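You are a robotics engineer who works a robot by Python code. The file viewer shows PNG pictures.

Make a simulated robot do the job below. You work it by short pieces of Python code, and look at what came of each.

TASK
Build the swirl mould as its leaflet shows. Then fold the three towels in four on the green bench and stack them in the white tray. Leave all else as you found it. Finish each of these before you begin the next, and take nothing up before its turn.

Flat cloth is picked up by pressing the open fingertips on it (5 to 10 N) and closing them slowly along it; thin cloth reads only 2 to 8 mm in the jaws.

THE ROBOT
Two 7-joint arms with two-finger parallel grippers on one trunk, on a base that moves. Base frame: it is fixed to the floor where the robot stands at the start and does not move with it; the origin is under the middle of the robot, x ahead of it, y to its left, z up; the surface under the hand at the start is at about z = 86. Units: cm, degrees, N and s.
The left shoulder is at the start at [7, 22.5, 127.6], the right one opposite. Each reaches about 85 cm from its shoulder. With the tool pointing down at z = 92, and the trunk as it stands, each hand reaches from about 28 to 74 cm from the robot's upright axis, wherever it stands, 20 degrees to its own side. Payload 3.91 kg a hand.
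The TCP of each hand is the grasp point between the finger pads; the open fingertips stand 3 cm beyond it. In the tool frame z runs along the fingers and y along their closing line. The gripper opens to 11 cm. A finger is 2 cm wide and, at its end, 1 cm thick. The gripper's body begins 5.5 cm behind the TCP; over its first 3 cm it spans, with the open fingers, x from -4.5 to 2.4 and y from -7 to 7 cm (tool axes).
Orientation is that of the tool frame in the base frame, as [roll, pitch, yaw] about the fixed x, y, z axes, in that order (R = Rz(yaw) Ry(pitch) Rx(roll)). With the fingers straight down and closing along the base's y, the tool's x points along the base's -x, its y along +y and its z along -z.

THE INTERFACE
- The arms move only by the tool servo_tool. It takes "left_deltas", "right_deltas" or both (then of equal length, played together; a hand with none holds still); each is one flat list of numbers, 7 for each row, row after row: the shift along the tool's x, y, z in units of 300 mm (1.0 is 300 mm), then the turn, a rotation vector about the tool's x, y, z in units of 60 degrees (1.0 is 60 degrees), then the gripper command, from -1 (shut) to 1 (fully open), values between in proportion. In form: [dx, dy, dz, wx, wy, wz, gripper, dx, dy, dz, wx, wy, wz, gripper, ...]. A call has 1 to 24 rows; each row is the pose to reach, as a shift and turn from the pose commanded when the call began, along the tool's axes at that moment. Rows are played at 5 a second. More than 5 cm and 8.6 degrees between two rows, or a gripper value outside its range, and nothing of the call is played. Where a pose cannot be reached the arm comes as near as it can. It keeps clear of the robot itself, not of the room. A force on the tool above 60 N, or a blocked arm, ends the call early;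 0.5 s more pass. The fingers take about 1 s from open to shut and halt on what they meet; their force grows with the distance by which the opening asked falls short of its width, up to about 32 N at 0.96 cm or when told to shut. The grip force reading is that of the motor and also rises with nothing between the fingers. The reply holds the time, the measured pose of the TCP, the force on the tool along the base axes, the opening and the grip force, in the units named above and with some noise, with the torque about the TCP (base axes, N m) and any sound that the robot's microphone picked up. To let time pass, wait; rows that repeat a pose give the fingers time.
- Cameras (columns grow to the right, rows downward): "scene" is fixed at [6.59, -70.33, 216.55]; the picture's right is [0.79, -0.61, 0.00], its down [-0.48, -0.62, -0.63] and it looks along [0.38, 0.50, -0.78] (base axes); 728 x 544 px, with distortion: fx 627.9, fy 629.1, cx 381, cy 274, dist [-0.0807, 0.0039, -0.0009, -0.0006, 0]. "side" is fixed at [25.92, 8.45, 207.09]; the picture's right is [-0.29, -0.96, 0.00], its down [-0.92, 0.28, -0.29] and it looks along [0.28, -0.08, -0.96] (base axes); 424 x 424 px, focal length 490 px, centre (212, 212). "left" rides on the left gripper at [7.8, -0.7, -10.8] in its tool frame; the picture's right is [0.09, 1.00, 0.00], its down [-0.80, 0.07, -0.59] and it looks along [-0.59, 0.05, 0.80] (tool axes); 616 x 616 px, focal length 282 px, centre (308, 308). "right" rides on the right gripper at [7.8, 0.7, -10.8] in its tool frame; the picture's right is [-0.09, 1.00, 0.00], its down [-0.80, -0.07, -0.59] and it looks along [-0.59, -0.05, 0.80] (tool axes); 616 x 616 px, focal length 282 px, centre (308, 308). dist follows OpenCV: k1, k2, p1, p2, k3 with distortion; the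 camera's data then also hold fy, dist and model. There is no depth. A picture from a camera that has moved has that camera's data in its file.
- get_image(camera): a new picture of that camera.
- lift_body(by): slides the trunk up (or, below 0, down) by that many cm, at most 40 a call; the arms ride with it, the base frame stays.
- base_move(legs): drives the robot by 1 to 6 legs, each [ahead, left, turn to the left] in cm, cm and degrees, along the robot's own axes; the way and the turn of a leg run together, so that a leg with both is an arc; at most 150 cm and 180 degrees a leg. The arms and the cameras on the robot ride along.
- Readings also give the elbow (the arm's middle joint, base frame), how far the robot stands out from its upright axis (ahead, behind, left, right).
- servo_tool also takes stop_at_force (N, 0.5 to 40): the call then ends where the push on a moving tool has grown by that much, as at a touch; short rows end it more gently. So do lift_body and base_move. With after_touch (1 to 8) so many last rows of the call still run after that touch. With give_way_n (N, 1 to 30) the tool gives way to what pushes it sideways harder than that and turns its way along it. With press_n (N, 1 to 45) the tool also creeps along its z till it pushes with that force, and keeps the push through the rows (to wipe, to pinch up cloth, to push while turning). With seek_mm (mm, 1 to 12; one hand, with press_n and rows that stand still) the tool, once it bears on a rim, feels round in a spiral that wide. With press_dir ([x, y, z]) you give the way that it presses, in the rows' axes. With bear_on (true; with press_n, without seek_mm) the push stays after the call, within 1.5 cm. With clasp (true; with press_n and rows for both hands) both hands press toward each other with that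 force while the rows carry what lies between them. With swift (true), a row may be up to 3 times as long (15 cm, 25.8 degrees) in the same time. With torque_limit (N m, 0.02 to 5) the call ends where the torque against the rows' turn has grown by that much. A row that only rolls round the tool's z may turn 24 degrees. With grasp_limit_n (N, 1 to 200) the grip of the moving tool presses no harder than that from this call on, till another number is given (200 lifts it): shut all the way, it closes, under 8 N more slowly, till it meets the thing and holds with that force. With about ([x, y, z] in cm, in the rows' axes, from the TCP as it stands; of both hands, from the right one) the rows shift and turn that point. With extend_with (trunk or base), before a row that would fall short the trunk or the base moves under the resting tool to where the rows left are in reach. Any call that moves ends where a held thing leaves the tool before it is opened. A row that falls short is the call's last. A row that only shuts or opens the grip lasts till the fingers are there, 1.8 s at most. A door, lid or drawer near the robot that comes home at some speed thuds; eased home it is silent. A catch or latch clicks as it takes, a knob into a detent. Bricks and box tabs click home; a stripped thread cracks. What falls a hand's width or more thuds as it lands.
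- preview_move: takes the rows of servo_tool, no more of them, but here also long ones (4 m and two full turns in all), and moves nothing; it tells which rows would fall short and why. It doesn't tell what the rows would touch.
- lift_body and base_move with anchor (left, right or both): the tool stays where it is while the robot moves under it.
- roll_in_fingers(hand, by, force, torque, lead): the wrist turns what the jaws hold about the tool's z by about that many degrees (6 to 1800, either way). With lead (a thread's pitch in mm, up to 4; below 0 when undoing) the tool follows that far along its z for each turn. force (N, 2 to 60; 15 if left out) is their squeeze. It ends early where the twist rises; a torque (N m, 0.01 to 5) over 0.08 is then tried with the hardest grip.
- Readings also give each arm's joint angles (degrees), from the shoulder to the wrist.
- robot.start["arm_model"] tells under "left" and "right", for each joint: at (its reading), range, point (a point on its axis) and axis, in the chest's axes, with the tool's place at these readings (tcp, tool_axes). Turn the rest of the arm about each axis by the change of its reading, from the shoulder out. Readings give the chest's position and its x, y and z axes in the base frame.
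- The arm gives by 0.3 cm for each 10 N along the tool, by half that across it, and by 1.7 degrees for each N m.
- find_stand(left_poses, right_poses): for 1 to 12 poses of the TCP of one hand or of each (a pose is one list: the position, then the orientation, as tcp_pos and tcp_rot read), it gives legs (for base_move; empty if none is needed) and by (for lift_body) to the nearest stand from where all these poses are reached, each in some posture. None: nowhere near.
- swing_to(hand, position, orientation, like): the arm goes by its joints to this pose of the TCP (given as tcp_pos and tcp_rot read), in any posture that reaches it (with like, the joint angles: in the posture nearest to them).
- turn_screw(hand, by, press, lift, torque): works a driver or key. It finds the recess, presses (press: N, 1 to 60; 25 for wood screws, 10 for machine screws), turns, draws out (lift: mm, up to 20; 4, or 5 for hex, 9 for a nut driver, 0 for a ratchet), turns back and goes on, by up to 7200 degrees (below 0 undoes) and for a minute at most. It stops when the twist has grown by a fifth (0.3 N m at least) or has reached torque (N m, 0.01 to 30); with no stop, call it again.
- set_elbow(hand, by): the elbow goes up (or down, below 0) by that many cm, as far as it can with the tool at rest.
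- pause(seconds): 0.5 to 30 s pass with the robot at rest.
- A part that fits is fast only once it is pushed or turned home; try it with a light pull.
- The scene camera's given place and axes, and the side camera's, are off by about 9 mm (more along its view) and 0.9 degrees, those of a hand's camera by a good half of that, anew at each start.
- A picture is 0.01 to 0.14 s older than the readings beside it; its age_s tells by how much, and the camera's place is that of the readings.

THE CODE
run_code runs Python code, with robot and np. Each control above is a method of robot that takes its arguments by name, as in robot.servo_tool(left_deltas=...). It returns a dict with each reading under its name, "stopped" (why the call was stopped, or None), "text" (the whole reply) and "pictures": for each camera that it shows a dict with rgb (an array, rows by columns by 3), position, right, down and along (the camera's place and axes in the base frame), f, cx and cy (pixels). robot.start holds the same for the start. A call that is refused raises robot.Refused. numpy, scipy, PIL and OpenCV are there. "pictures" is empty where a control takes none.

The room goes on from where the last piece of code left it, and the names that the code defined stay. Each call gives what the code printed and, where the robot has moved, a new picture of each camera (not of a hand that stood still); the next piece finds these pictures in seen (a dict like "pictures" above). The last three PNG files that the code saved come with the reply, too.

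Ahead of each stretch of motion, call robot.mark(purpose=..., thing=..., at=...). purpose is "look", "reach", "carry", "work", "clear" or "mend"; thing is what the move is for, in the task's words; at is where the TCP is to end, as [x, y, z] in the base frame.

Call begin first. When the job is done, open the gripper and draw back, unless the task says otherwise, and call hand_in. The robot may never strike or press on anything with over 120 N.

Request:
begin()

```text
The code runs in /workdir/runs/start0.
clock: 0.0
left_tcp_pos: [50.32, 9.14, 109.85]
left_tcp_rot: [179.9, -0.2, -179.9]
left_ft_force: [0.0, 0.0, 0.0]
left_ft_torque: [0.0, 0.0, 0.0]
left_gripper_width: 11.01
left_finger_force: 0.0
left_joint angles: [119.9, 21.9, -114.6, 93.4, -75.8, 26.7, 158.9]
left_elbow: [32.1, 32.0, 141.1]
right_tcp_pos: [42.57, -31.07, 106.58]
right_tcp_rot: [-180.0, 0.0, -179.9]
right_ft_force: [0.0, 0.0, 0.0]
right_ft_torque: [0.0, 0.0, 0.0]
right_gripper_width: 11.01
right_finger_force: 0.1
right_joint angles: [-33.2, 127.0, 29.1, 117.2, -66.6, 22.0, 141.5]
right_elbow: [18.8, -45.9, 142.4]
trunk travel left (down, up): [-77.1, 16.9]
robot x, y, heading: [0.06, 0.2, 0.2]
stands out: [55.0, 26.0, 39.0, 54.0]
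chest position: [0.52, -0.13, 127.61]
chest axes: [[1.0, 0.0, -0.0041], [0.0, 1.0, 0.001], [0.0041, -0.001, 1.0]]
at 0 s; pictures: scene, right, left, side
```

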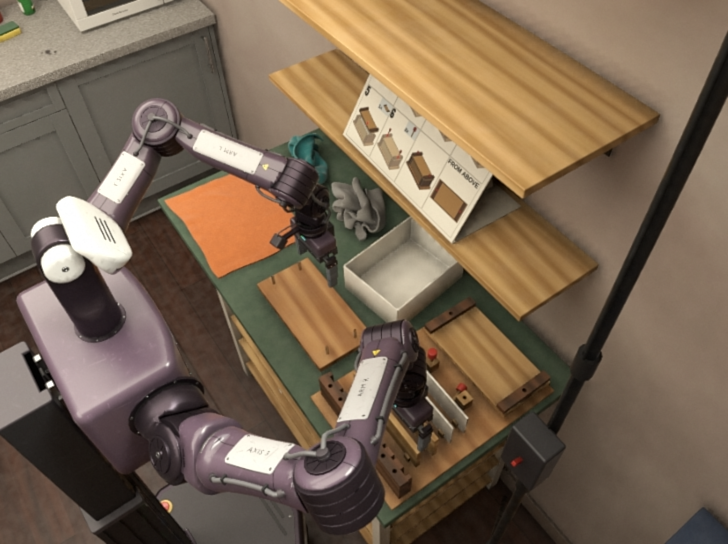

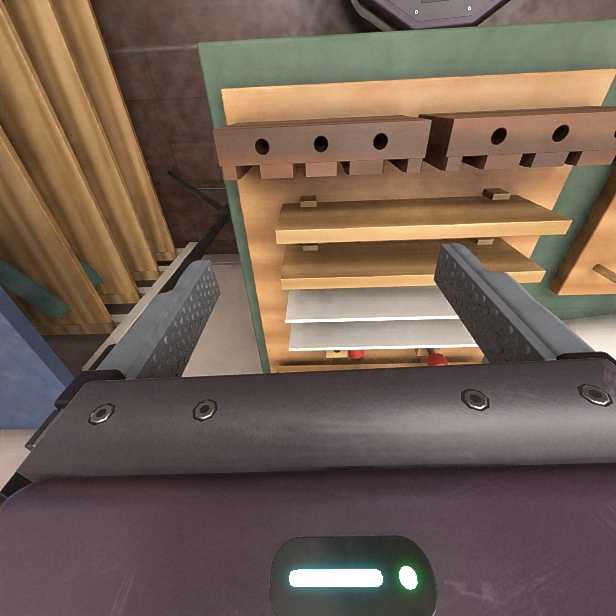

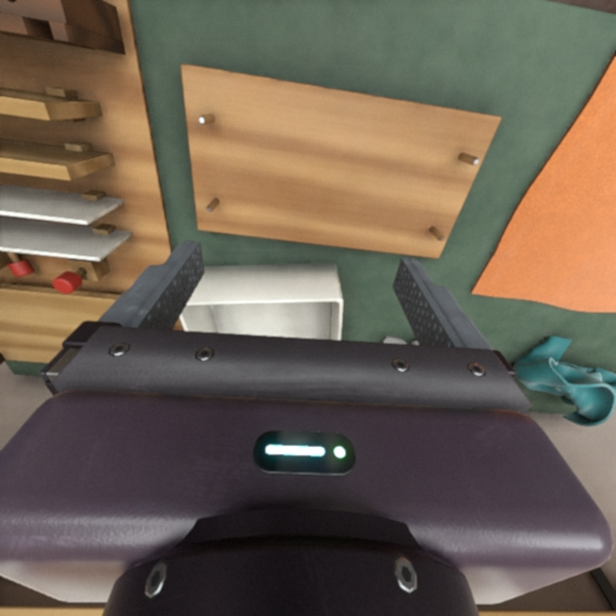

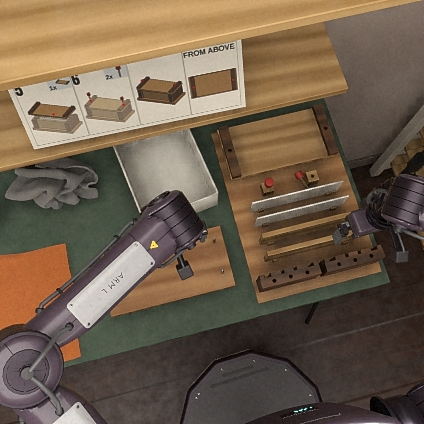

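```python
import numpy as np, cv2
from PIL import Image
print(robot.start.keys())
P=robot.start['pictures']
for k,v in P.items():
    print(k,{a:(b if a!='rgb' else b.shape) for a,b in v.items()})
def crop(p,box,s,name):
    im=Image.fromarray(p['rgb'] if isinstance(p,dict) else p).crop(box)
    im=im.resize((int(im.width*s),int(im.height*s)),Image.LANCZOS); im.save(name)
crop(P['scene'],(320,50,540,260),5,'a.png')
crop(P['side'],(0,20,260,170),5,'b.png')
crop(P['side'],(190,80,424,320),5,'c.png')
print(robot.start['arm_model'])
```

```text
dict_keys(['stopped', 'text', 'clock', 'left_tcp_pos', 'left_tcp_rot', 'left_ft_force', 'left_ft_torque', 'left_gripper_width', 'left_finger_force', 'left_joint angles', 'left_elbow', 'right_tcp_pos', 'right_tcp_rot', 'right_ft_force', 'right_ft_torque', 'right_gripper_width', 'right_finger_force', 'right_joint angles', 'right_elbow', 'trunk travel left (down, up)', 'robot x, y, heading', 'stands out', 'chest position', 'chest axes', 'pictures', 'arm_model'])
scene {'position': array([  6.59, -70.33, 216.55]), 'right': array([ 0.7916, -0.611 ,  0.    ]), 'down': array([-0.4759, -0.6165, -0.6273]), 'along': array([ 0.3833,  0.4966, -0.7788]), 'f': 627.9, 'cx': 381.0, 'cy': 274.0, 'fy': 629.1, 'dist': array([-0.0807,  0.0039, -0.0009, -0.0006,  0.    ]), 'model': 'radial', 'age_s': 0.103, 'rgb': (544, 728, 3)}
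right {'position': array([ 34.79, -30.42, 117.36]), 'right': array([ 8.710e-02,  9.962e-01, -3.000e-04]), 'down': array([ 0.8016, -0.0699,  0.5938]), 'along': array([ 0.5915, -0.052 , -0.8046]), 'f': 281.7, 'cx': 308.0, 'cy': 308.0, 'age_s': 0.033, 'rgb': (616, 616, 3)}
left {'position': array([ 42.63,   8.37, 120.74]), 'right': array([-0.0883,  0.9961,  0.0022]), 'down': array([0.8033, 0.07  , 0.5915]), 'along': array([ 0.589 ,  0.054 , -0.8063]), 'f': 281.7, 'cx': 308.0, 'cy': 308.0, 'age_s': 0.027, 'rgb': (616, 616, 3)}
side {'position': array([ 25.92,   8.45, 207.09]), 'right': array([-0.2881, -0.9576,  0.    ]), 'down': array([-0.9153,  0.2753, -0.2939]), 'along': array([ 0.2814, -0.0847, -0.9558]), 'f': 489.6, 'cx': 212.0, 'cy': 212.0, 'age_s': 0.069, 'rgb': (424, 424, 3)}
{'left': {'at': [119.88, 21.91, -114.61, 93.41, -75.82, 26.68, 158.9], 'range': [[-66.0, 170.0], [-23.0, 147.0], [-147.0, 147.0], [2.0, 144.0], [-84.0, 84.0], [-115.0, 115.0], [-172.0, 172.0]], 'point': [[6.48, 15.63, 0.03], [6.48, 22.63, 0.02], [13.7, 25.99, 4.21], [31.56, 32.15, 13.6], [46.15, 8.16, 8.33], [49.33, 9.37, 1.64], [49.35, 9.37, -3.86]], 'axis': [[0.0, -1.0, 0.001], [-0.5016, 0.0009, 0.8651], [-0.8026, -0.3736, -0.465], [0.3217, 0.3854, -0.8648], [-0.8311, -0.3227, -0.453], [-0.361, 0.9326, -0.0019], [-0.0048, 0.0002, 1.0]], 'slides': [False, False, False, False, False, False, False], 'tcp': [49.42, 9.37, -17.36], 'tool_axes': [[-1.0, -0.001, -0.0048], [-0.001, 1.0, -0.0002], [0.0048, -0.0002, -1.0]]}, 'right': {'at': [-33.2, 127.0, 29.14, 117.24, -66.6, 21.98, 141.49], 'range': [[-66.0, 170.0], [-23.0, 147.0], [-147.0, 147.0], [2.0, 144.0], [-84.0, 84.0], [-115.0, 115.0], [-172.0, 172.0]], 'point': [[6.48, -15.37, 0.06], [6.48, -22.37, 0.07], [9.43, -29.55, 4.62], [18.19, -45.73, 14.94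], [39.3, -29.05, 5.32], [41.55, -30.81, -1.61], [41.59, -30.82, -7.11]], 'axis': [[0.0, -1.0, 0.001], [-0.839, 0.0006, 0.5441], [0.3274, -0.7982, 0.5057], [-0.0289, 0.5265, 0.8497], [0.7234, -0.5756, 0.3813], [0.6216, 0.7834, 0.0032], [0.0079, -0.0023, -1.0]], 'slides': [False, False, False, False, False, False, False], 'tcp': [41.7, -30.85, -20.61], 'tool_axes': [[-1.0, -0.0014, -0.0079], [-0.0014, 1.0, -0.0023], [0.0079, -0.0023, -1.0]]}}
at 0 s; pictures: a.png, b.png, c.png
```

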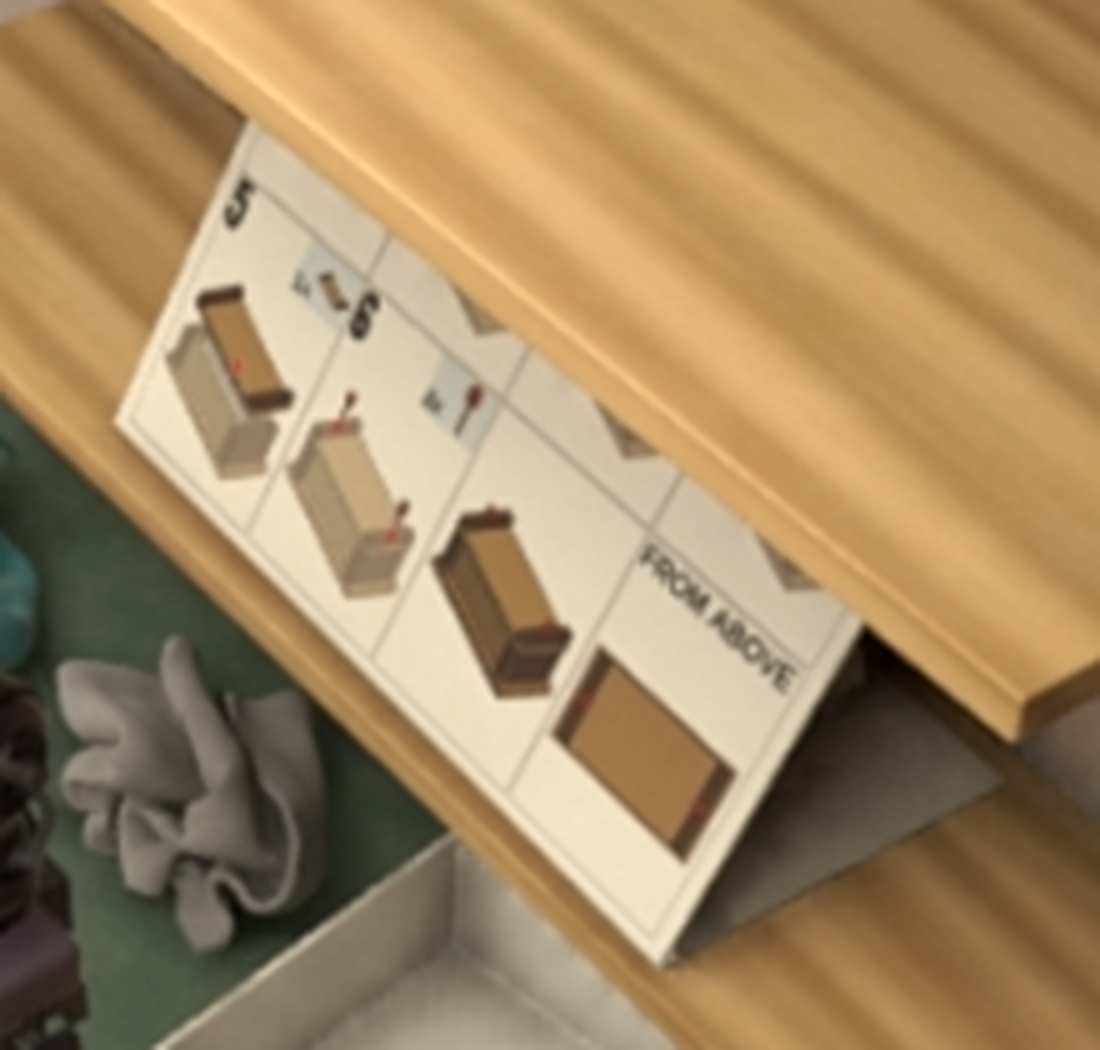

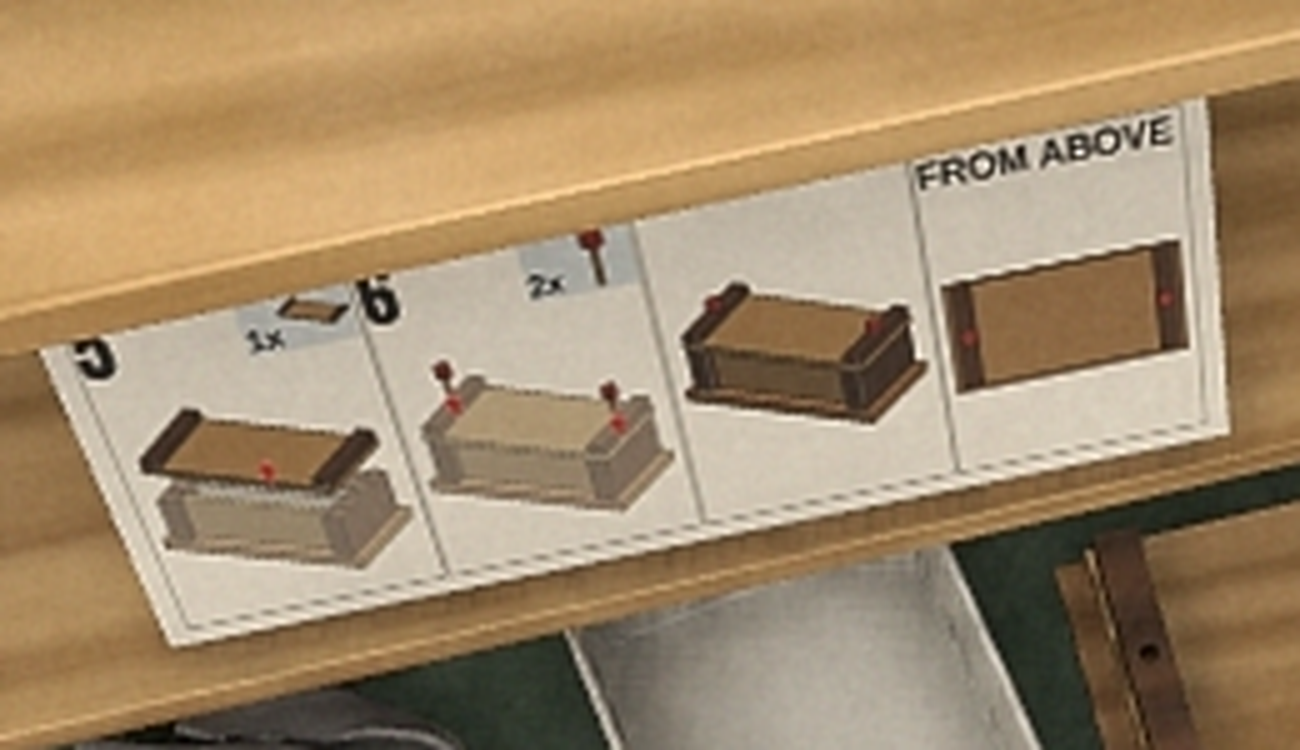

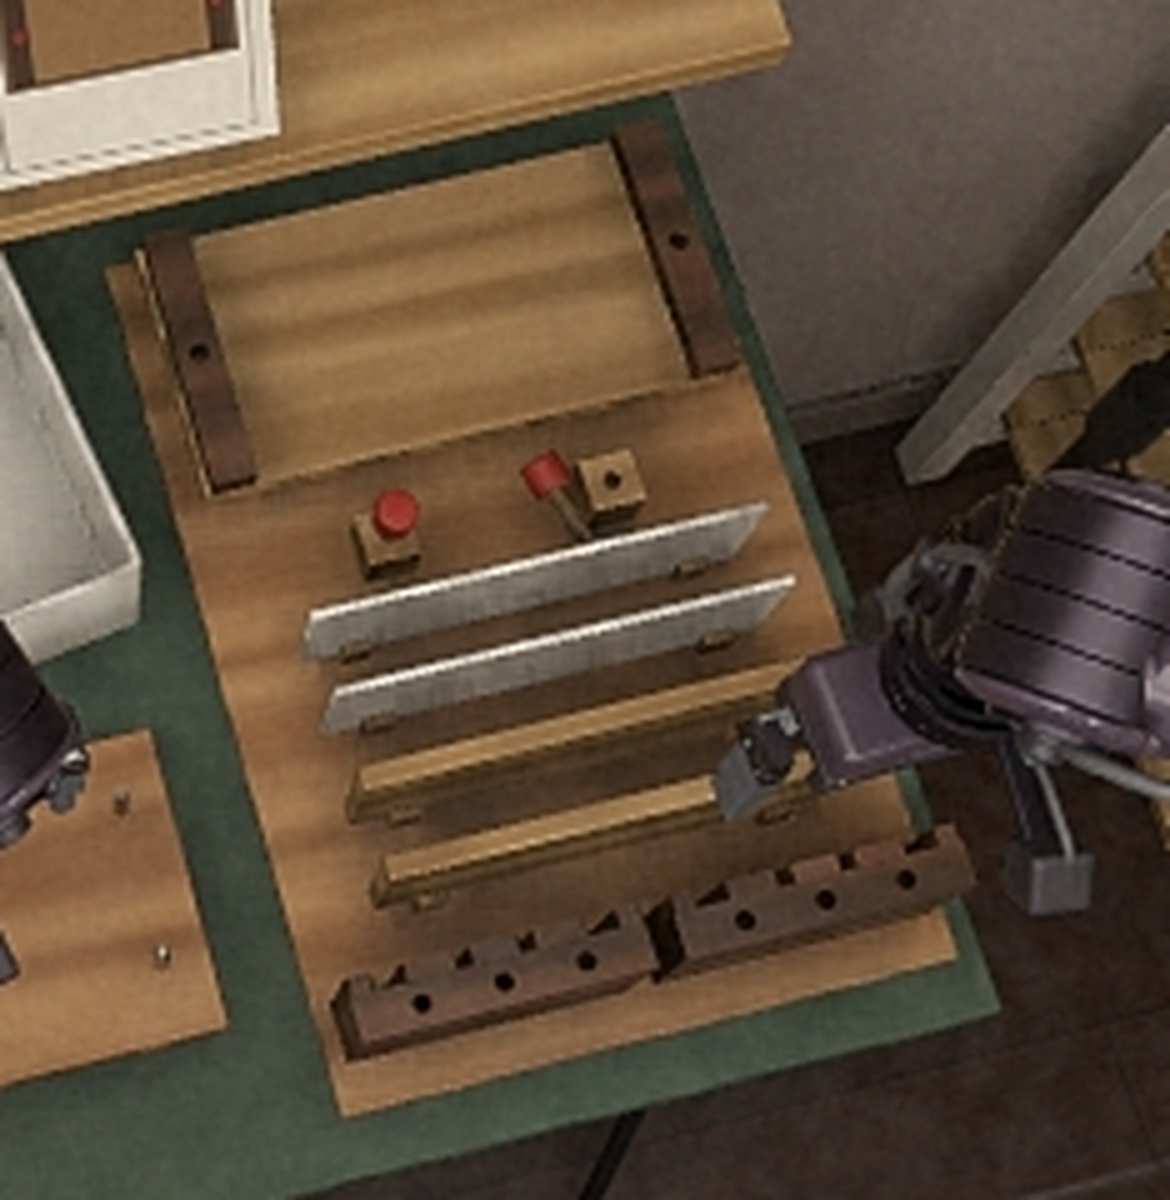

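```python
from scipy.spatial.transform import Rotation as Rot
def ray(p,u,v):
    f=p['f']; fy=p.get('fy',f)
    if 'dist' in p and p['dist'] is not None:
        K=np.array([[f,0,p['cx']],[0,fy,p['cy']],[0,0,1.]])
        x,y=cv2.undistortPoints(np.array([[[u,v]]],float),K,np.array(p['dist'],float))[0,0]
    else:
        x=(u-p['cx'])/f; y=(v-p['cy'])/fy
    d=np.array(p['along'])+x*np.array(p['right'])+y*np.array(p['down'])
    return np.array(p['position'],float), d/np.linalg.norm(d)
def onz(p,u,v,z):
    o,d=ray(p,u,v); return o+d*(z-o[2])/d[2]
def proj(p,X):
    X=np.atleast_2d(np.array(X,float))-p['position']
    c=np.stack([X@p['right'],X@p['down'],X@p['along']],1)
    x=c[:,0]/c[:,2]; y=c[:,1]/c[:,2]
    if 'dist' in p and p['dist'] is not None:
        k1,k2,p1,p2,k3=p['dist']; r2=x*x+y*y; g=1+k1*r2+k2*r2**2+k3*r2**3
        x,y=x*g+2*p1*x*y+p2*(r2+2*x*x), y*g+p1*(r2+2*y*y)+2*p2*x*y
    return np.stack([p['f']*x+p['cx'],p.get('fy',p['f'])*y+p['cy']],1).squeeze()
def tri(*obs):
    A=np.zeros((3,3)); b=np.zeros(3); rs=[]
    for p,u,v in obs:
        o,d=ray(p,u,v); M=np.eye(3)-np.outer(d,d); A+=M; b+=M@o; rs.append((o,d))
    X=np.linalg.solve(A,b)
    return X.round(2),[round(float(np.linalg.norm(np.cross(X-o,d))),2) for o,d in rs]
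np.set_printoptions(suppress=True,precision=2)
S=P['scene'];D=P['side'];L0=P['left'];R0=P['right']
print('leaflet BL',tri((S,320+116/5,50+420/5),(D,172/5,20+645/5)))
print('leaflet BR',tri((S,320+665/5,50+965/5),(D,1228/5,20+432/5)))
print('shelf low right front',tri((S,520,317),(D,346,89)))
print('shelf top right front',tri((S,524,193),(D,424,5)))
crop(P['scene'],(150,120,400,380),4,'a.png')
crop(P['scene'],(300,270,590,544),4,'b.png')
crop(P['right'],(190,50,616,400),3,'c.png')
```

```text
leaflet BL (array([ 72.63,  29.65, 121.48]), [0.23, 0.23])
leaflet BR (array([ 70.31, -11.84, 120.8 ]), [0.0, 0.0])
shelf low right front (array([ 68.76, -32.79, 119.61]), [0.05, 0.05])
shelf top right front (array([ 61.64, -31.39, 153.97]), [0.84, 0.84])
at 0 s; pictures: a.png, b.png, c.png
```

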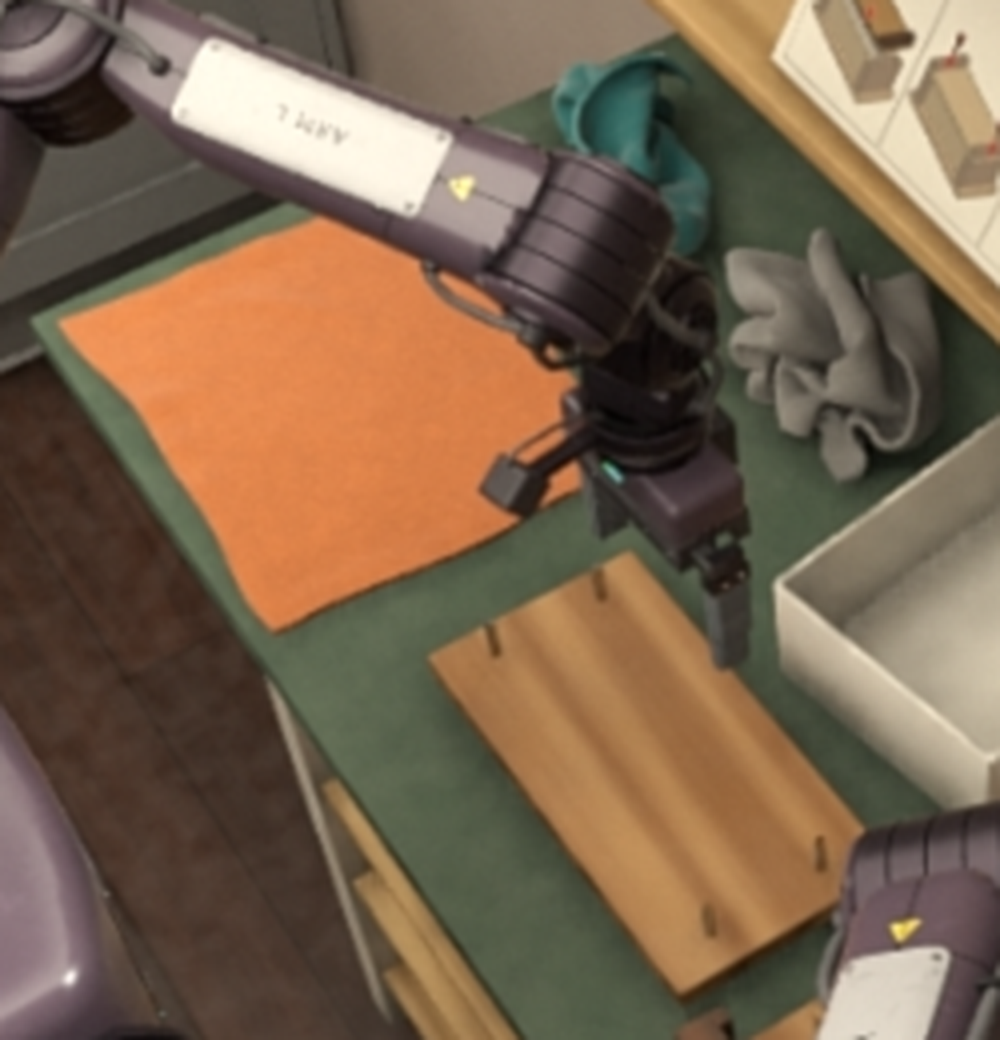

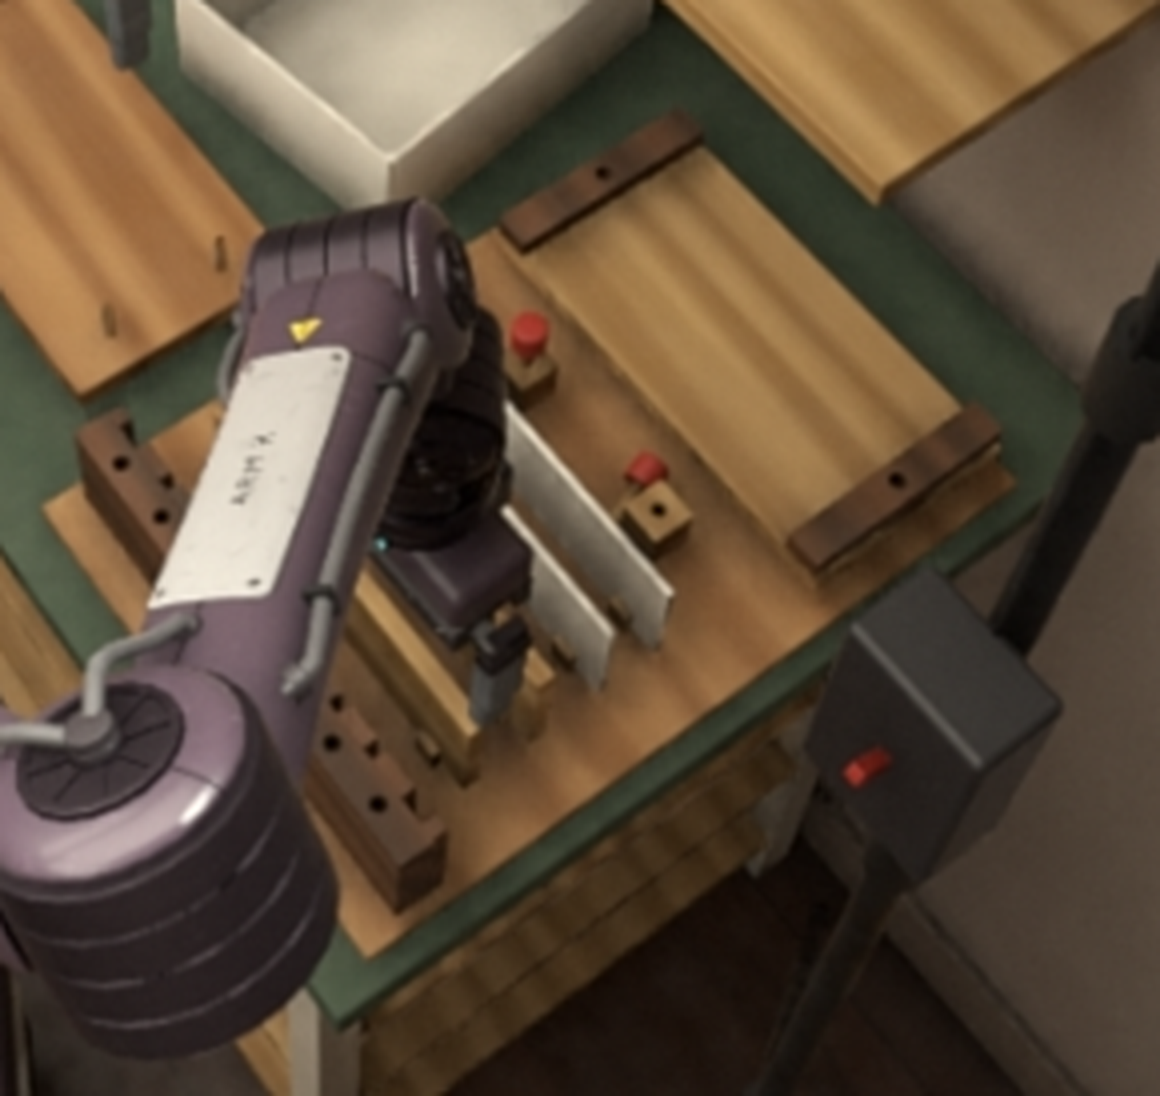

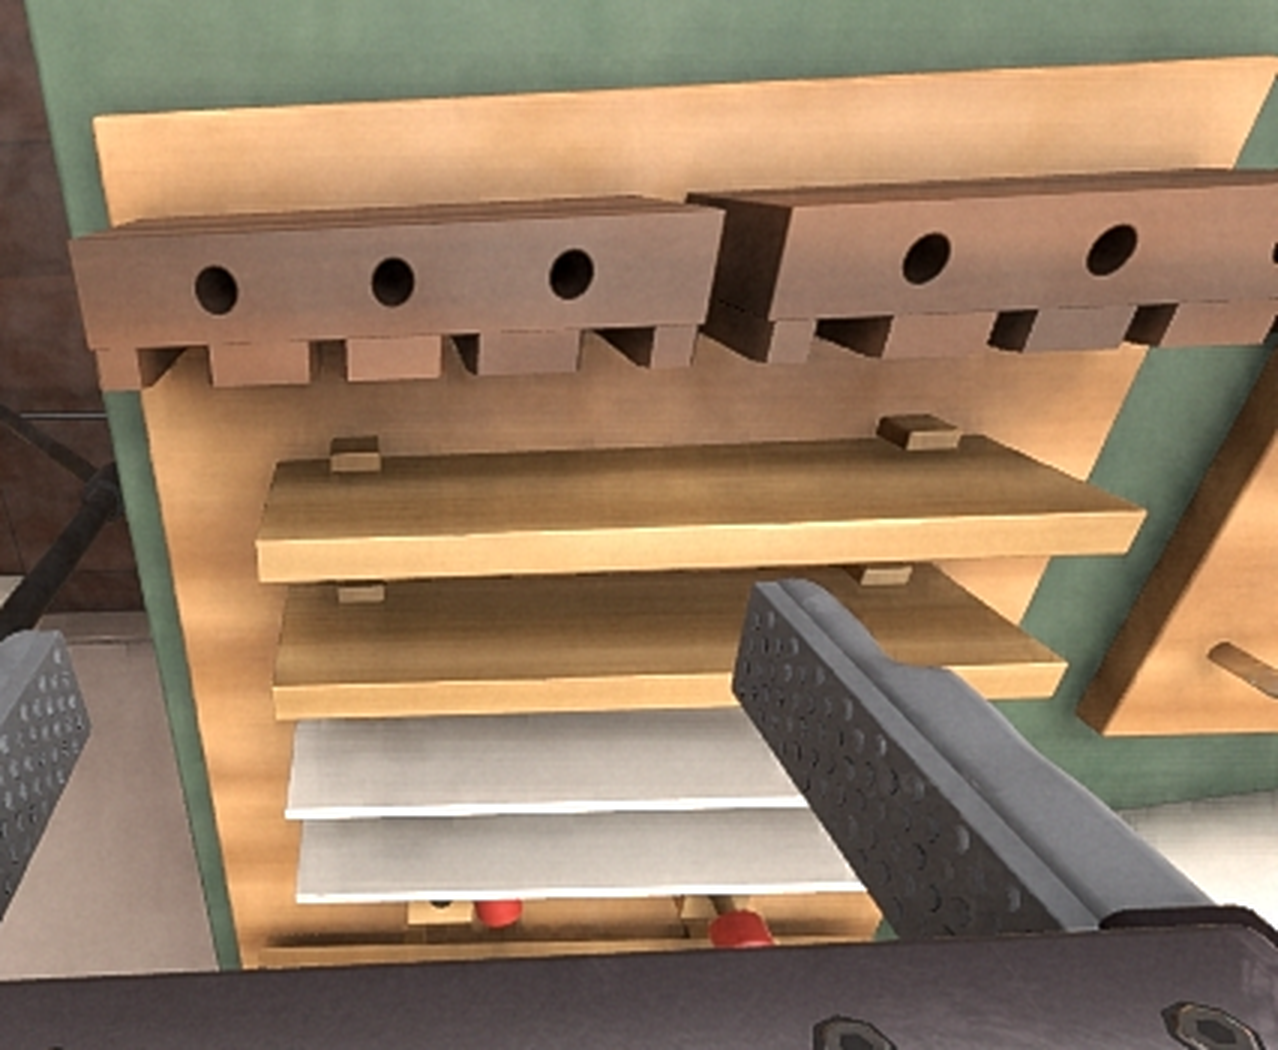

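```python
print('low shelf back right',onz(S,597,268,120.5),'front right',onz(S,520,316,120.5),'front left',onz(S,270,75,120.5), 'side',onz(D,346,88,120.5))
for z in (148,150,152,154,156,158):
    print(z,'up back right',onz(S,659,117,z),'front right',onz(S,524,191,z),'front..',onz(S,286,0,z),'side edge',onz(D,0,86,z),onz(D,390,0,z))
print('bench corners S',onz(S,158,200,86),onz(S,385,524,86),onz(S,322,130,86),onz(S,570,372,86))
print('bench corners D',onz(D,390,282,86),onz(D,324,98,86),'R',onz(R0,198,43,86))
print('tri bench corner',tri((S,385,524),(D,390,282),(R0,198,43)))
print('parts board corner',tri((S,300+368/4,270+955/4),(D,190+957/5,80+958/5),(R0,190+95/3,50+118/3)))
print('base corner',tri((S,150+680/4,120+990/4),(D,190+226/5,80+1025/5),(L0,181,65)))
print('holes A',tri((S,300+378/4,270+803/4),(D,190+907/5,80+879/5),(R0,190+216/3,50+290/3)))
print('holes B',tri((S,300+332/4,270+742/4),(D,190+826/5,80+899/5),(R0,190+393/3,50+282/3)))
print('holes C',tri((D,190+745/5,80+920/5),(R0,190+572/3,50+274/3)))
print('holes D',tri((D,190+587/5,80+961/5),(R0,190+926/3,50+258/3)))
print('holes E',tri((S,300+161/4,270+516/4),(D,190+504/5,80+981/5),(R0,190+1112/3,50+250/3)))
print('holes F',tri((S,300+122/4,270+463/4),(D,190+422/5,80+1002/5)))
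print('pin top',tri((D,190+162/5,80+953/5),(L0,202,120),(S,150+707/4,120+905/4)))
crop(L0,(150,30,530,290),3,'a.png')
```

```text
low shelf back right [ 88.99 -34.28 120.5 ] front right [ 68.3  -32.97 120.5 ] front left [ 72.01  62.93 120.5 ] side [ 68.59 -32.47 120.5 ]
148 up back right [102.16 -28.56 148.  ] front right [ 68.45 -27.13 148.  ] front.. [ 71.2   47.78 148.  ] side edge [ 69.    25.84 148.  ] [ 66.78 -30.92 148.  ]
150 up back right [ 99.37 -29.78 150.  ] front right [ 66.65 -28.39 150.  ] front.. [ 69.31  44.34 150.  ] side edge [ 67.54  25.26 150.  ] [ 65.4  -29.59 150.  ]
152 up back right [ 96.58 -31.   152.  ] front right [ 64.84 -29.65 152.  ] front.. [ 67.43  40.89 152.  ] side edge [ 66.08  24.67 152.  ] [ 64.02 -28.26 152.  ]
154 up back right [ 93.79 -32.22 154.  ] front right [ 63.04 -30.91 154.  ] front.. [ 65.54  37.44 154.  ] side edge [ 64.63  24.08 154.  ] [ 62.64 -26.92 154.  ]
156 up back right [ 91.01 -33.44 156.  ] front right [ 61.23 -32.17 156.  ] front.. [ 63.66  34.   156.  ] side edge [ 63.17  23.49 156.  ] [ 61.25 -25.59 156.  ]
158 up back right [ 88.22 -34.66 158.  ] front right [ 59.43 -33.43 158.  ] front.. [ 61.77  30.55 158.  ] side edge [ 61.71  22.9  158.  ] [ 59.87 -24.26 158.  ]
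bench corners S [35.45 75.95 86.  ] [ 31.48 -39.44  86.  ] [92.58 72.84 86.  ] [ 88.28 -38.54  86.  ]
bench corners D [ 31.48 -39.3   86.  ] [ 84.41 -41.75  86.  ] R [ 30.27 -39.05  86.  ]
tri bench corner (array([ 31.06, -39.2 ,  86.45]), [0.48, 0.4, 0.78])
parts board corner (array([ 34.06, -37.88,  87.04]), [0.35, 0.37, 0.67])
base corner (array([41.17, -2.35, 89.03]), [0.2, 0.38, 0.24])
holes A (array([ 37.7 , -34.12,  94.4 ]), [0.22, 0.36, 0.57])
holes B (array([ 37.87, -30.06,  94.49]), [0.27, 0.39, 0.61])
holes C (array([ 37.84, -25.81,  95.73]), [0.43, 0.43])
holes D (array([ 38.16, -18.15,  95.85]), [0.4, 0.4])
holes E (array([ 38.39, -14.42,  95.51]), [0.51, 0.46, 0.56])
holes F (array([ 38.96, -10.54,  94.36]), [0.18, 0.18])
pin top (array([44.84, -0.19, 92.02]), [0.42, 0.26, 0.2])
at 0 s; pictures: a.png
```

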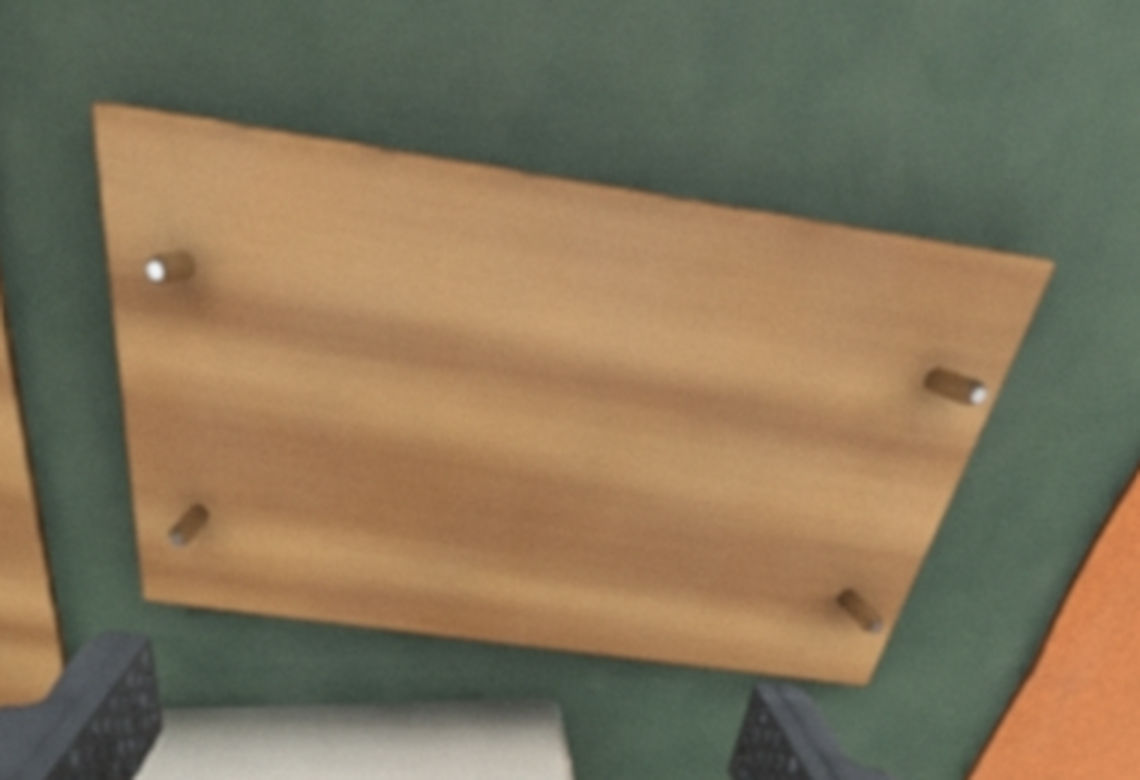

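```python
from scipy.spatial.transform import Slerp
from scipy.interpolate import PchipInterpolator
st=dict(robot.start)
def upd(r):
    global st
    for k,v in r.items():
        if k!='pictures': st[k]=v
    return r
def RE(e): return Rot.from_euler('xyz',e,degrees=True)
def pose(h): return np.array(st[h+'_tcp_pos'],float), RE(st[h+'_tcp_rot'])
def axesR(x=None,y=None,z=None):
    n=lambda v: np.array(v,float)/np.linalg.norm(v)
    z=n(z)
    if x is not None:
        x=np.array(x,float); x=n(x-z*(x@z)); y=np.cross(z,x)
    else:
        y=np.array(y,float); y=n(y-z*(y@z)); x=np.cross(y,z)
    return Rot.from_matrix(np.stack([x,y,z],1))
def down(yaw=0,tilt=0,side=0):
    # yaw 0: tool x = -X (camera on the robot's side), closing along Y. tilt>0: fingers point away from camera side
    return Rot.from_euler('z',yaw,degrees=True)*RE([180,0,180])*Rot.from_euler('y',-tilt,degrees=True)*Rot.from_euler('x',side,degrees=True)
G={'left':11.0,'right':11.0}
def gcmd(w): return float(np.clip(w/5.5-1,-1,1))
def mkrows(h,seq):
    p0,R0_=pose(h); out=[]
    for p,R,w in seq:
        d=R0_.inv().apply(np.array(p)-p0)/30.0
        rv=np.degrees((R0_.inv()*R).as_rotvec())/60.0
        out+=[*map(float,d),*map(float,rv),gcmd(w)]
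    return out
def path(h,wps,v=4.0,w=7.5,n=None,ease=True,start=None):
    """wps: list of (p,R,width) (None = keep). smooth path; returns list of (p,R,width)"""
    p0,R0_=pose(h) if start is None else start[:2]
    Ps=[p0];Rs=[R0_];Ws=[G[h] if start is None else start[2]]
    for wp in wps:
        wp=list(wp)+[None]*(3-len(wp))
        Ps.append(np.array(wp[0],float) if wp[0] is not None else Ps[-1]); Rs.append(wp[1] if wp[1] is not None else Rs[-1]); Ws.append(wp[2] if wp[2] is not None else Ws[-1])
    T=[0]
    for i in range(1,len(Ps)):
        T.append(T[-1]+max(np.linalg.norm(Ps[i]-Ps[i-1])/v,np.degrees((Rs[i-1].inv()*Rs[i]).magnitude())/w,1e-3))
    T=np.array(T)
    fp=PchipInterpolator(T,np.array(Ps)) if len(T)>2 else (lambda t: Ps[0]+np.outer(t/T[-1],Ps[1]-Ps[0]))
    sl=Slerp(T,Rot.concatenate(Rs))
    tt=np.linspace(0,T[-1],800); pp=fp(tt); rr=sl(tt)
    ds=np.maximum(np.linalg.norm(np.diff(pp,axis=0),axis=1)/v,np.degrees((rr[:-1].inv()*rr[1:]).magnitude())/w)+1e-9
    s=np.r_[0,np.cumsum(ds)]; Ltot=s[-1]
    N=n or max(1,int(np.ceil(Ltot+(1.5 if ease and Ltot>0.6 else 0))))
    wts=np.ones(N)
    if ease and N>=3: wts[0]=0.55; wts[-1]=0.35
    if ease and N>=5: wts[-2]=0.75
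    sk=np.cumsum(wts)/wts.sum()*Ltot
    tk=np.clip(np.interp(sk,s,tt),0,T[-1]); pk=fp(tk); rk=sl(tk); wk=np.interp(tk,T,Ws)
    return [(pk[i],rk[i],wk[i]) for i in range(N)]
def show(r=None,hs=('left','right')):
    r=r or st
    if r.get('stopped'): print('STOPPED:',r['stopped'])
    for h in hs:
        print(h,'p',r[h+'_tcp_pos'],'rot',r[h+'_tcp_rot'],'F',r[h+'_ft_force'],'T',r[h+'_ft_torque'],'w',r[h+'_gripper_width'],'gf',r[h+'_finger_force'],'J',r[h+'_joint angles'],'el',r[h+'_elbow'])
    known=tuple(k+':' for k in robot.start.keys())
    for ln in r['text'].split('\n'):
        if not ln.startswith(known): print('  |',ln)
def play(left=None,right=None,quiet=False,**kw):
    seqs={'left':left,'right':right}; hs=[h for h in seqs if seqs[h]]
    N=max(len(seqs[h]) for h in hs)
    for h in hs: seqs[h]=list(seqs[h])+[seqs[h][-1]]*(N-len(seqs[h]))
    nc=int(np.ceil(N/24)); per=int(np.ceil(N/nc))
    for i in range(0,N,per):
        a={h+'_deltas':mkrows(h,seqs[h][i:i+per]) for h in hs}
        r=upd(robot.servo_tool(**a,**kw))
        for h in hs: G[h]=seqs[h][min(i+per,N)-1][2]
        if r['stopped']: break
    if not quiet or r['stopped']: show(r,hs)
    return r
def prev(left=None,right=None):
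    a={}
    for h,s in (('left',left),('right',right)):
        if s:
            if len(s)>24: s=[s[int(round(i))] for i in np.linspace(0,len(s)-1,24)]
            a[h+'_deltas']=mkrows(h,s)
    r=robot.preview_move(**a); print(r['text'] if isinstance(r,dict) and 'text' in r else r); return r
print(down(0,80).as_matrix().round(2))
sq=path('left',[([53,9,122],down(0,35)),([57,9,138],down(0,78))])
print(len(sq)); r=prev(left=sq); print(r.keys())
```

```text
[[-0.17  0.    0.98]
 [ 0.    1.   -0.  ]
 [-0.98  0.   -0.17]]
12
every row is in reach
dict_keys(['stopped', 'text', 'every row is in reach', 'pictures'])
at 0 s; pictures: scene, side
```

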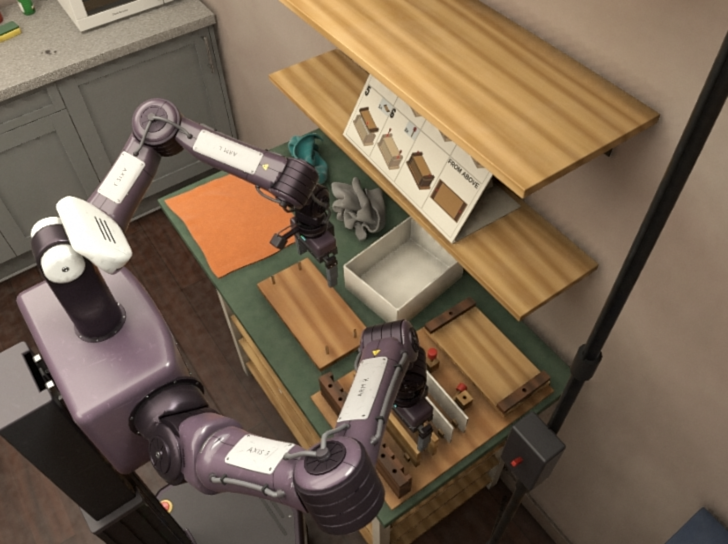

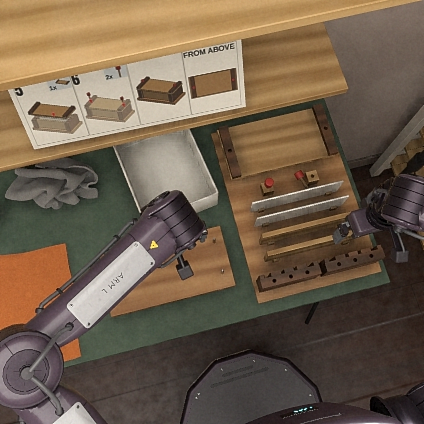

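```python
def grab(cam,n=1):
    ims=[]
    for i in range(n):
        r=robot.get_image(camera=cam); p=dict(r['pictures'][cam]); ims.append(p['rgb'].astype(float))
    p['rgb']=np.mean(ims,0).round().astype(np.uint8)
    if cam in('left','right'):
        p['tcp']=(np.array(r.get(cam+'_tcp_pos',st[cam+'_tcp_pos'])),RE(r.get(cam+'_tcp_rot',st[cam+'_tcp_rot'])))
    return p
L0=grab('left',4);R0=grab('right',4);S0=grab('scene',4);D0=grab('side',4)
robot.mark(purpose='look',thing='leaflet',at=[64,9,139])
sq=path('left',[([54,9,123],down(0,35)),([64,9,139],down(-2,78))])
r=play(left=sq)
L1=grab('left',4)
crop(L1,(60,0,560,340),3,'a.png')
```

```text
left p [63.82, 9.11, 139.04] rot [179.6, 77.9, 177.6] F [1.1, -1.3, 2.4] T [0.18, 0.62, 0.55] w 11.01 gf 0.1 J [141.5, 30.1, -114.5, 103.1, -54.6, -29.8, 157.4] el [24.4, 36.0, 148.2]
  | left joints allow a turn about the tool's z of: [350.0, -230.0]
at 4 s; pictures: scene, left, side, a.png
```

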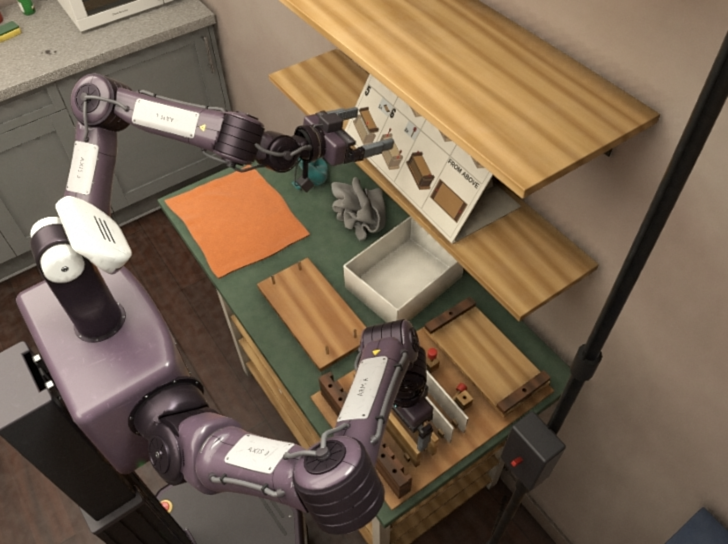

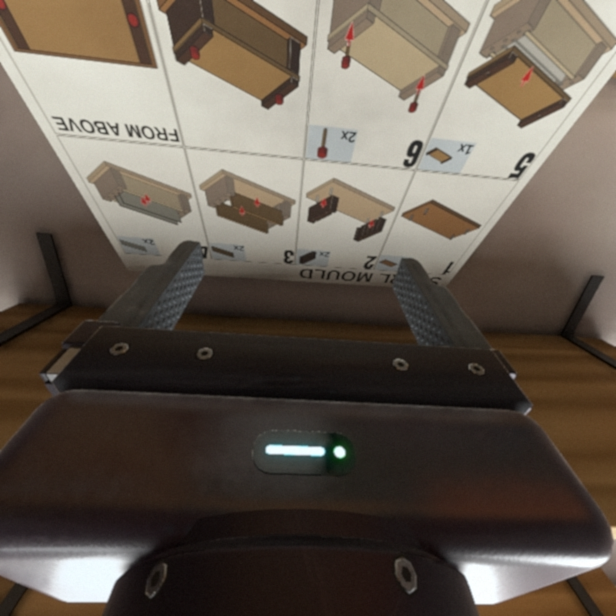

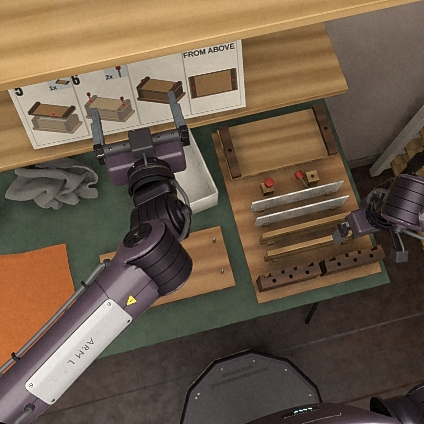

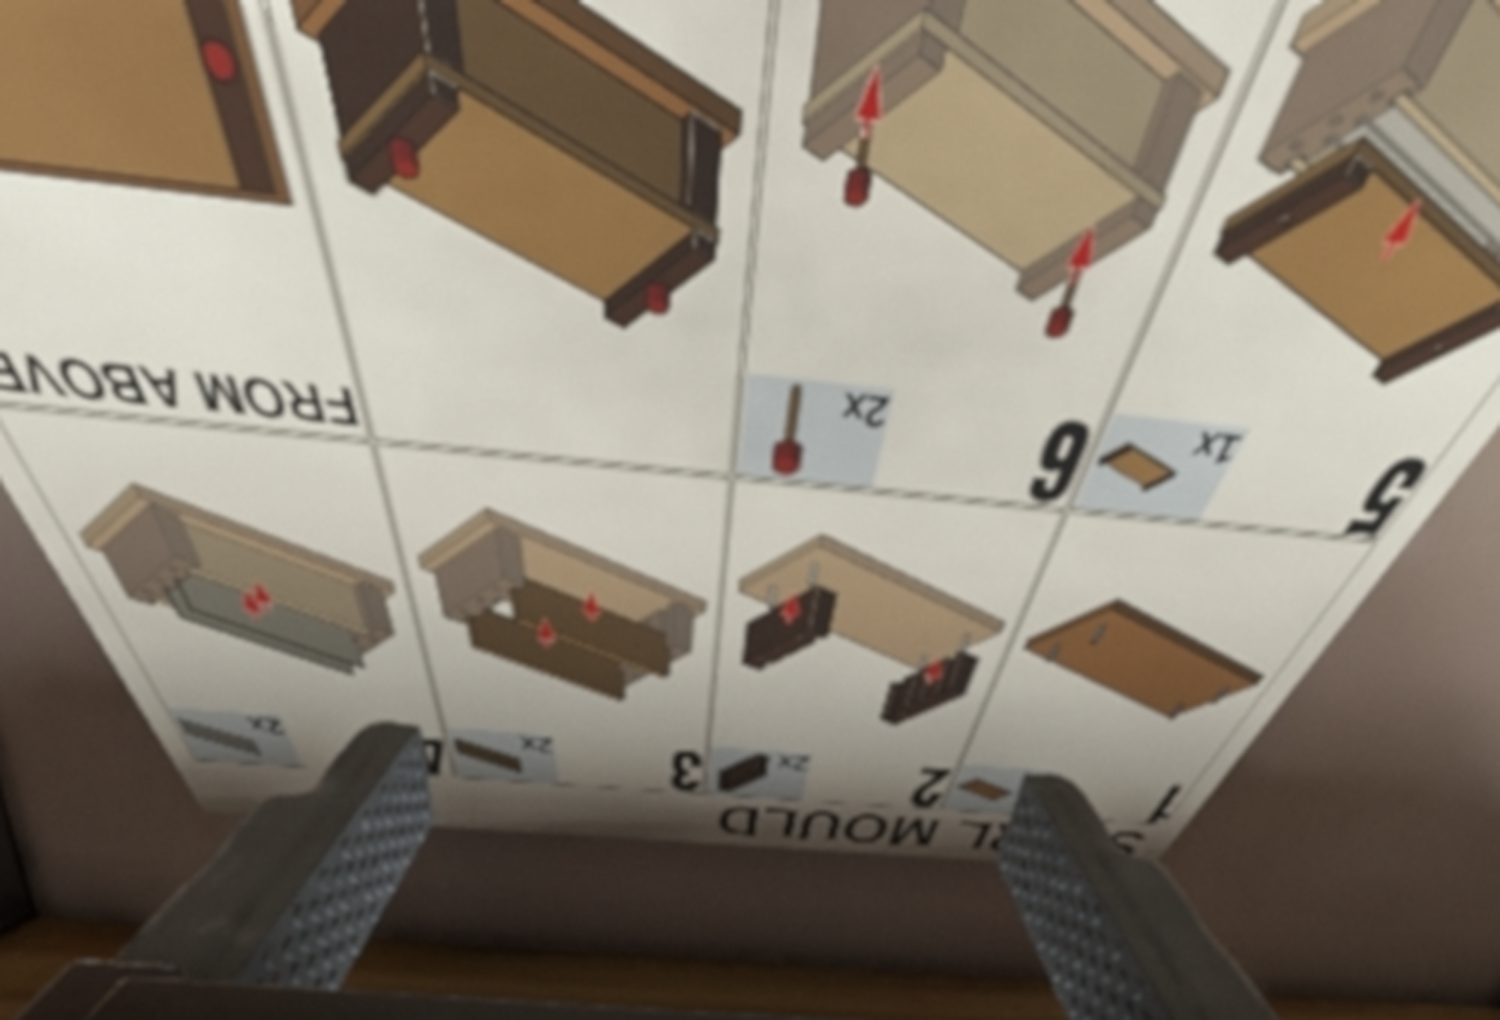

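```python
L1=grab('left',12)
src=np.float32([[60+1375/3,538/3],[60+0/3,403/3],[60+205/3,808/3],[60+1160/3,862/3]])
dst=np.float32([[60,640],[1540,640],[1590,20],[10,20]])
H=cv2.getPerspectiveTransform(src,dst)
im=cv2.warpPerspective(L1['rgb'],H,(1600,1200),flags=cv2.INTER_CUBIC)
bl=cv2.GaussianBlur(im,(0,0),5); im=cv2.addWeighted(im,2.0,bl,-1.0,0)
Image.fromarray(im).save('a.png')
S1=grab('scene',6);D1=grab('side',6)
```

```text
at 4 s; pictures: a.png
```

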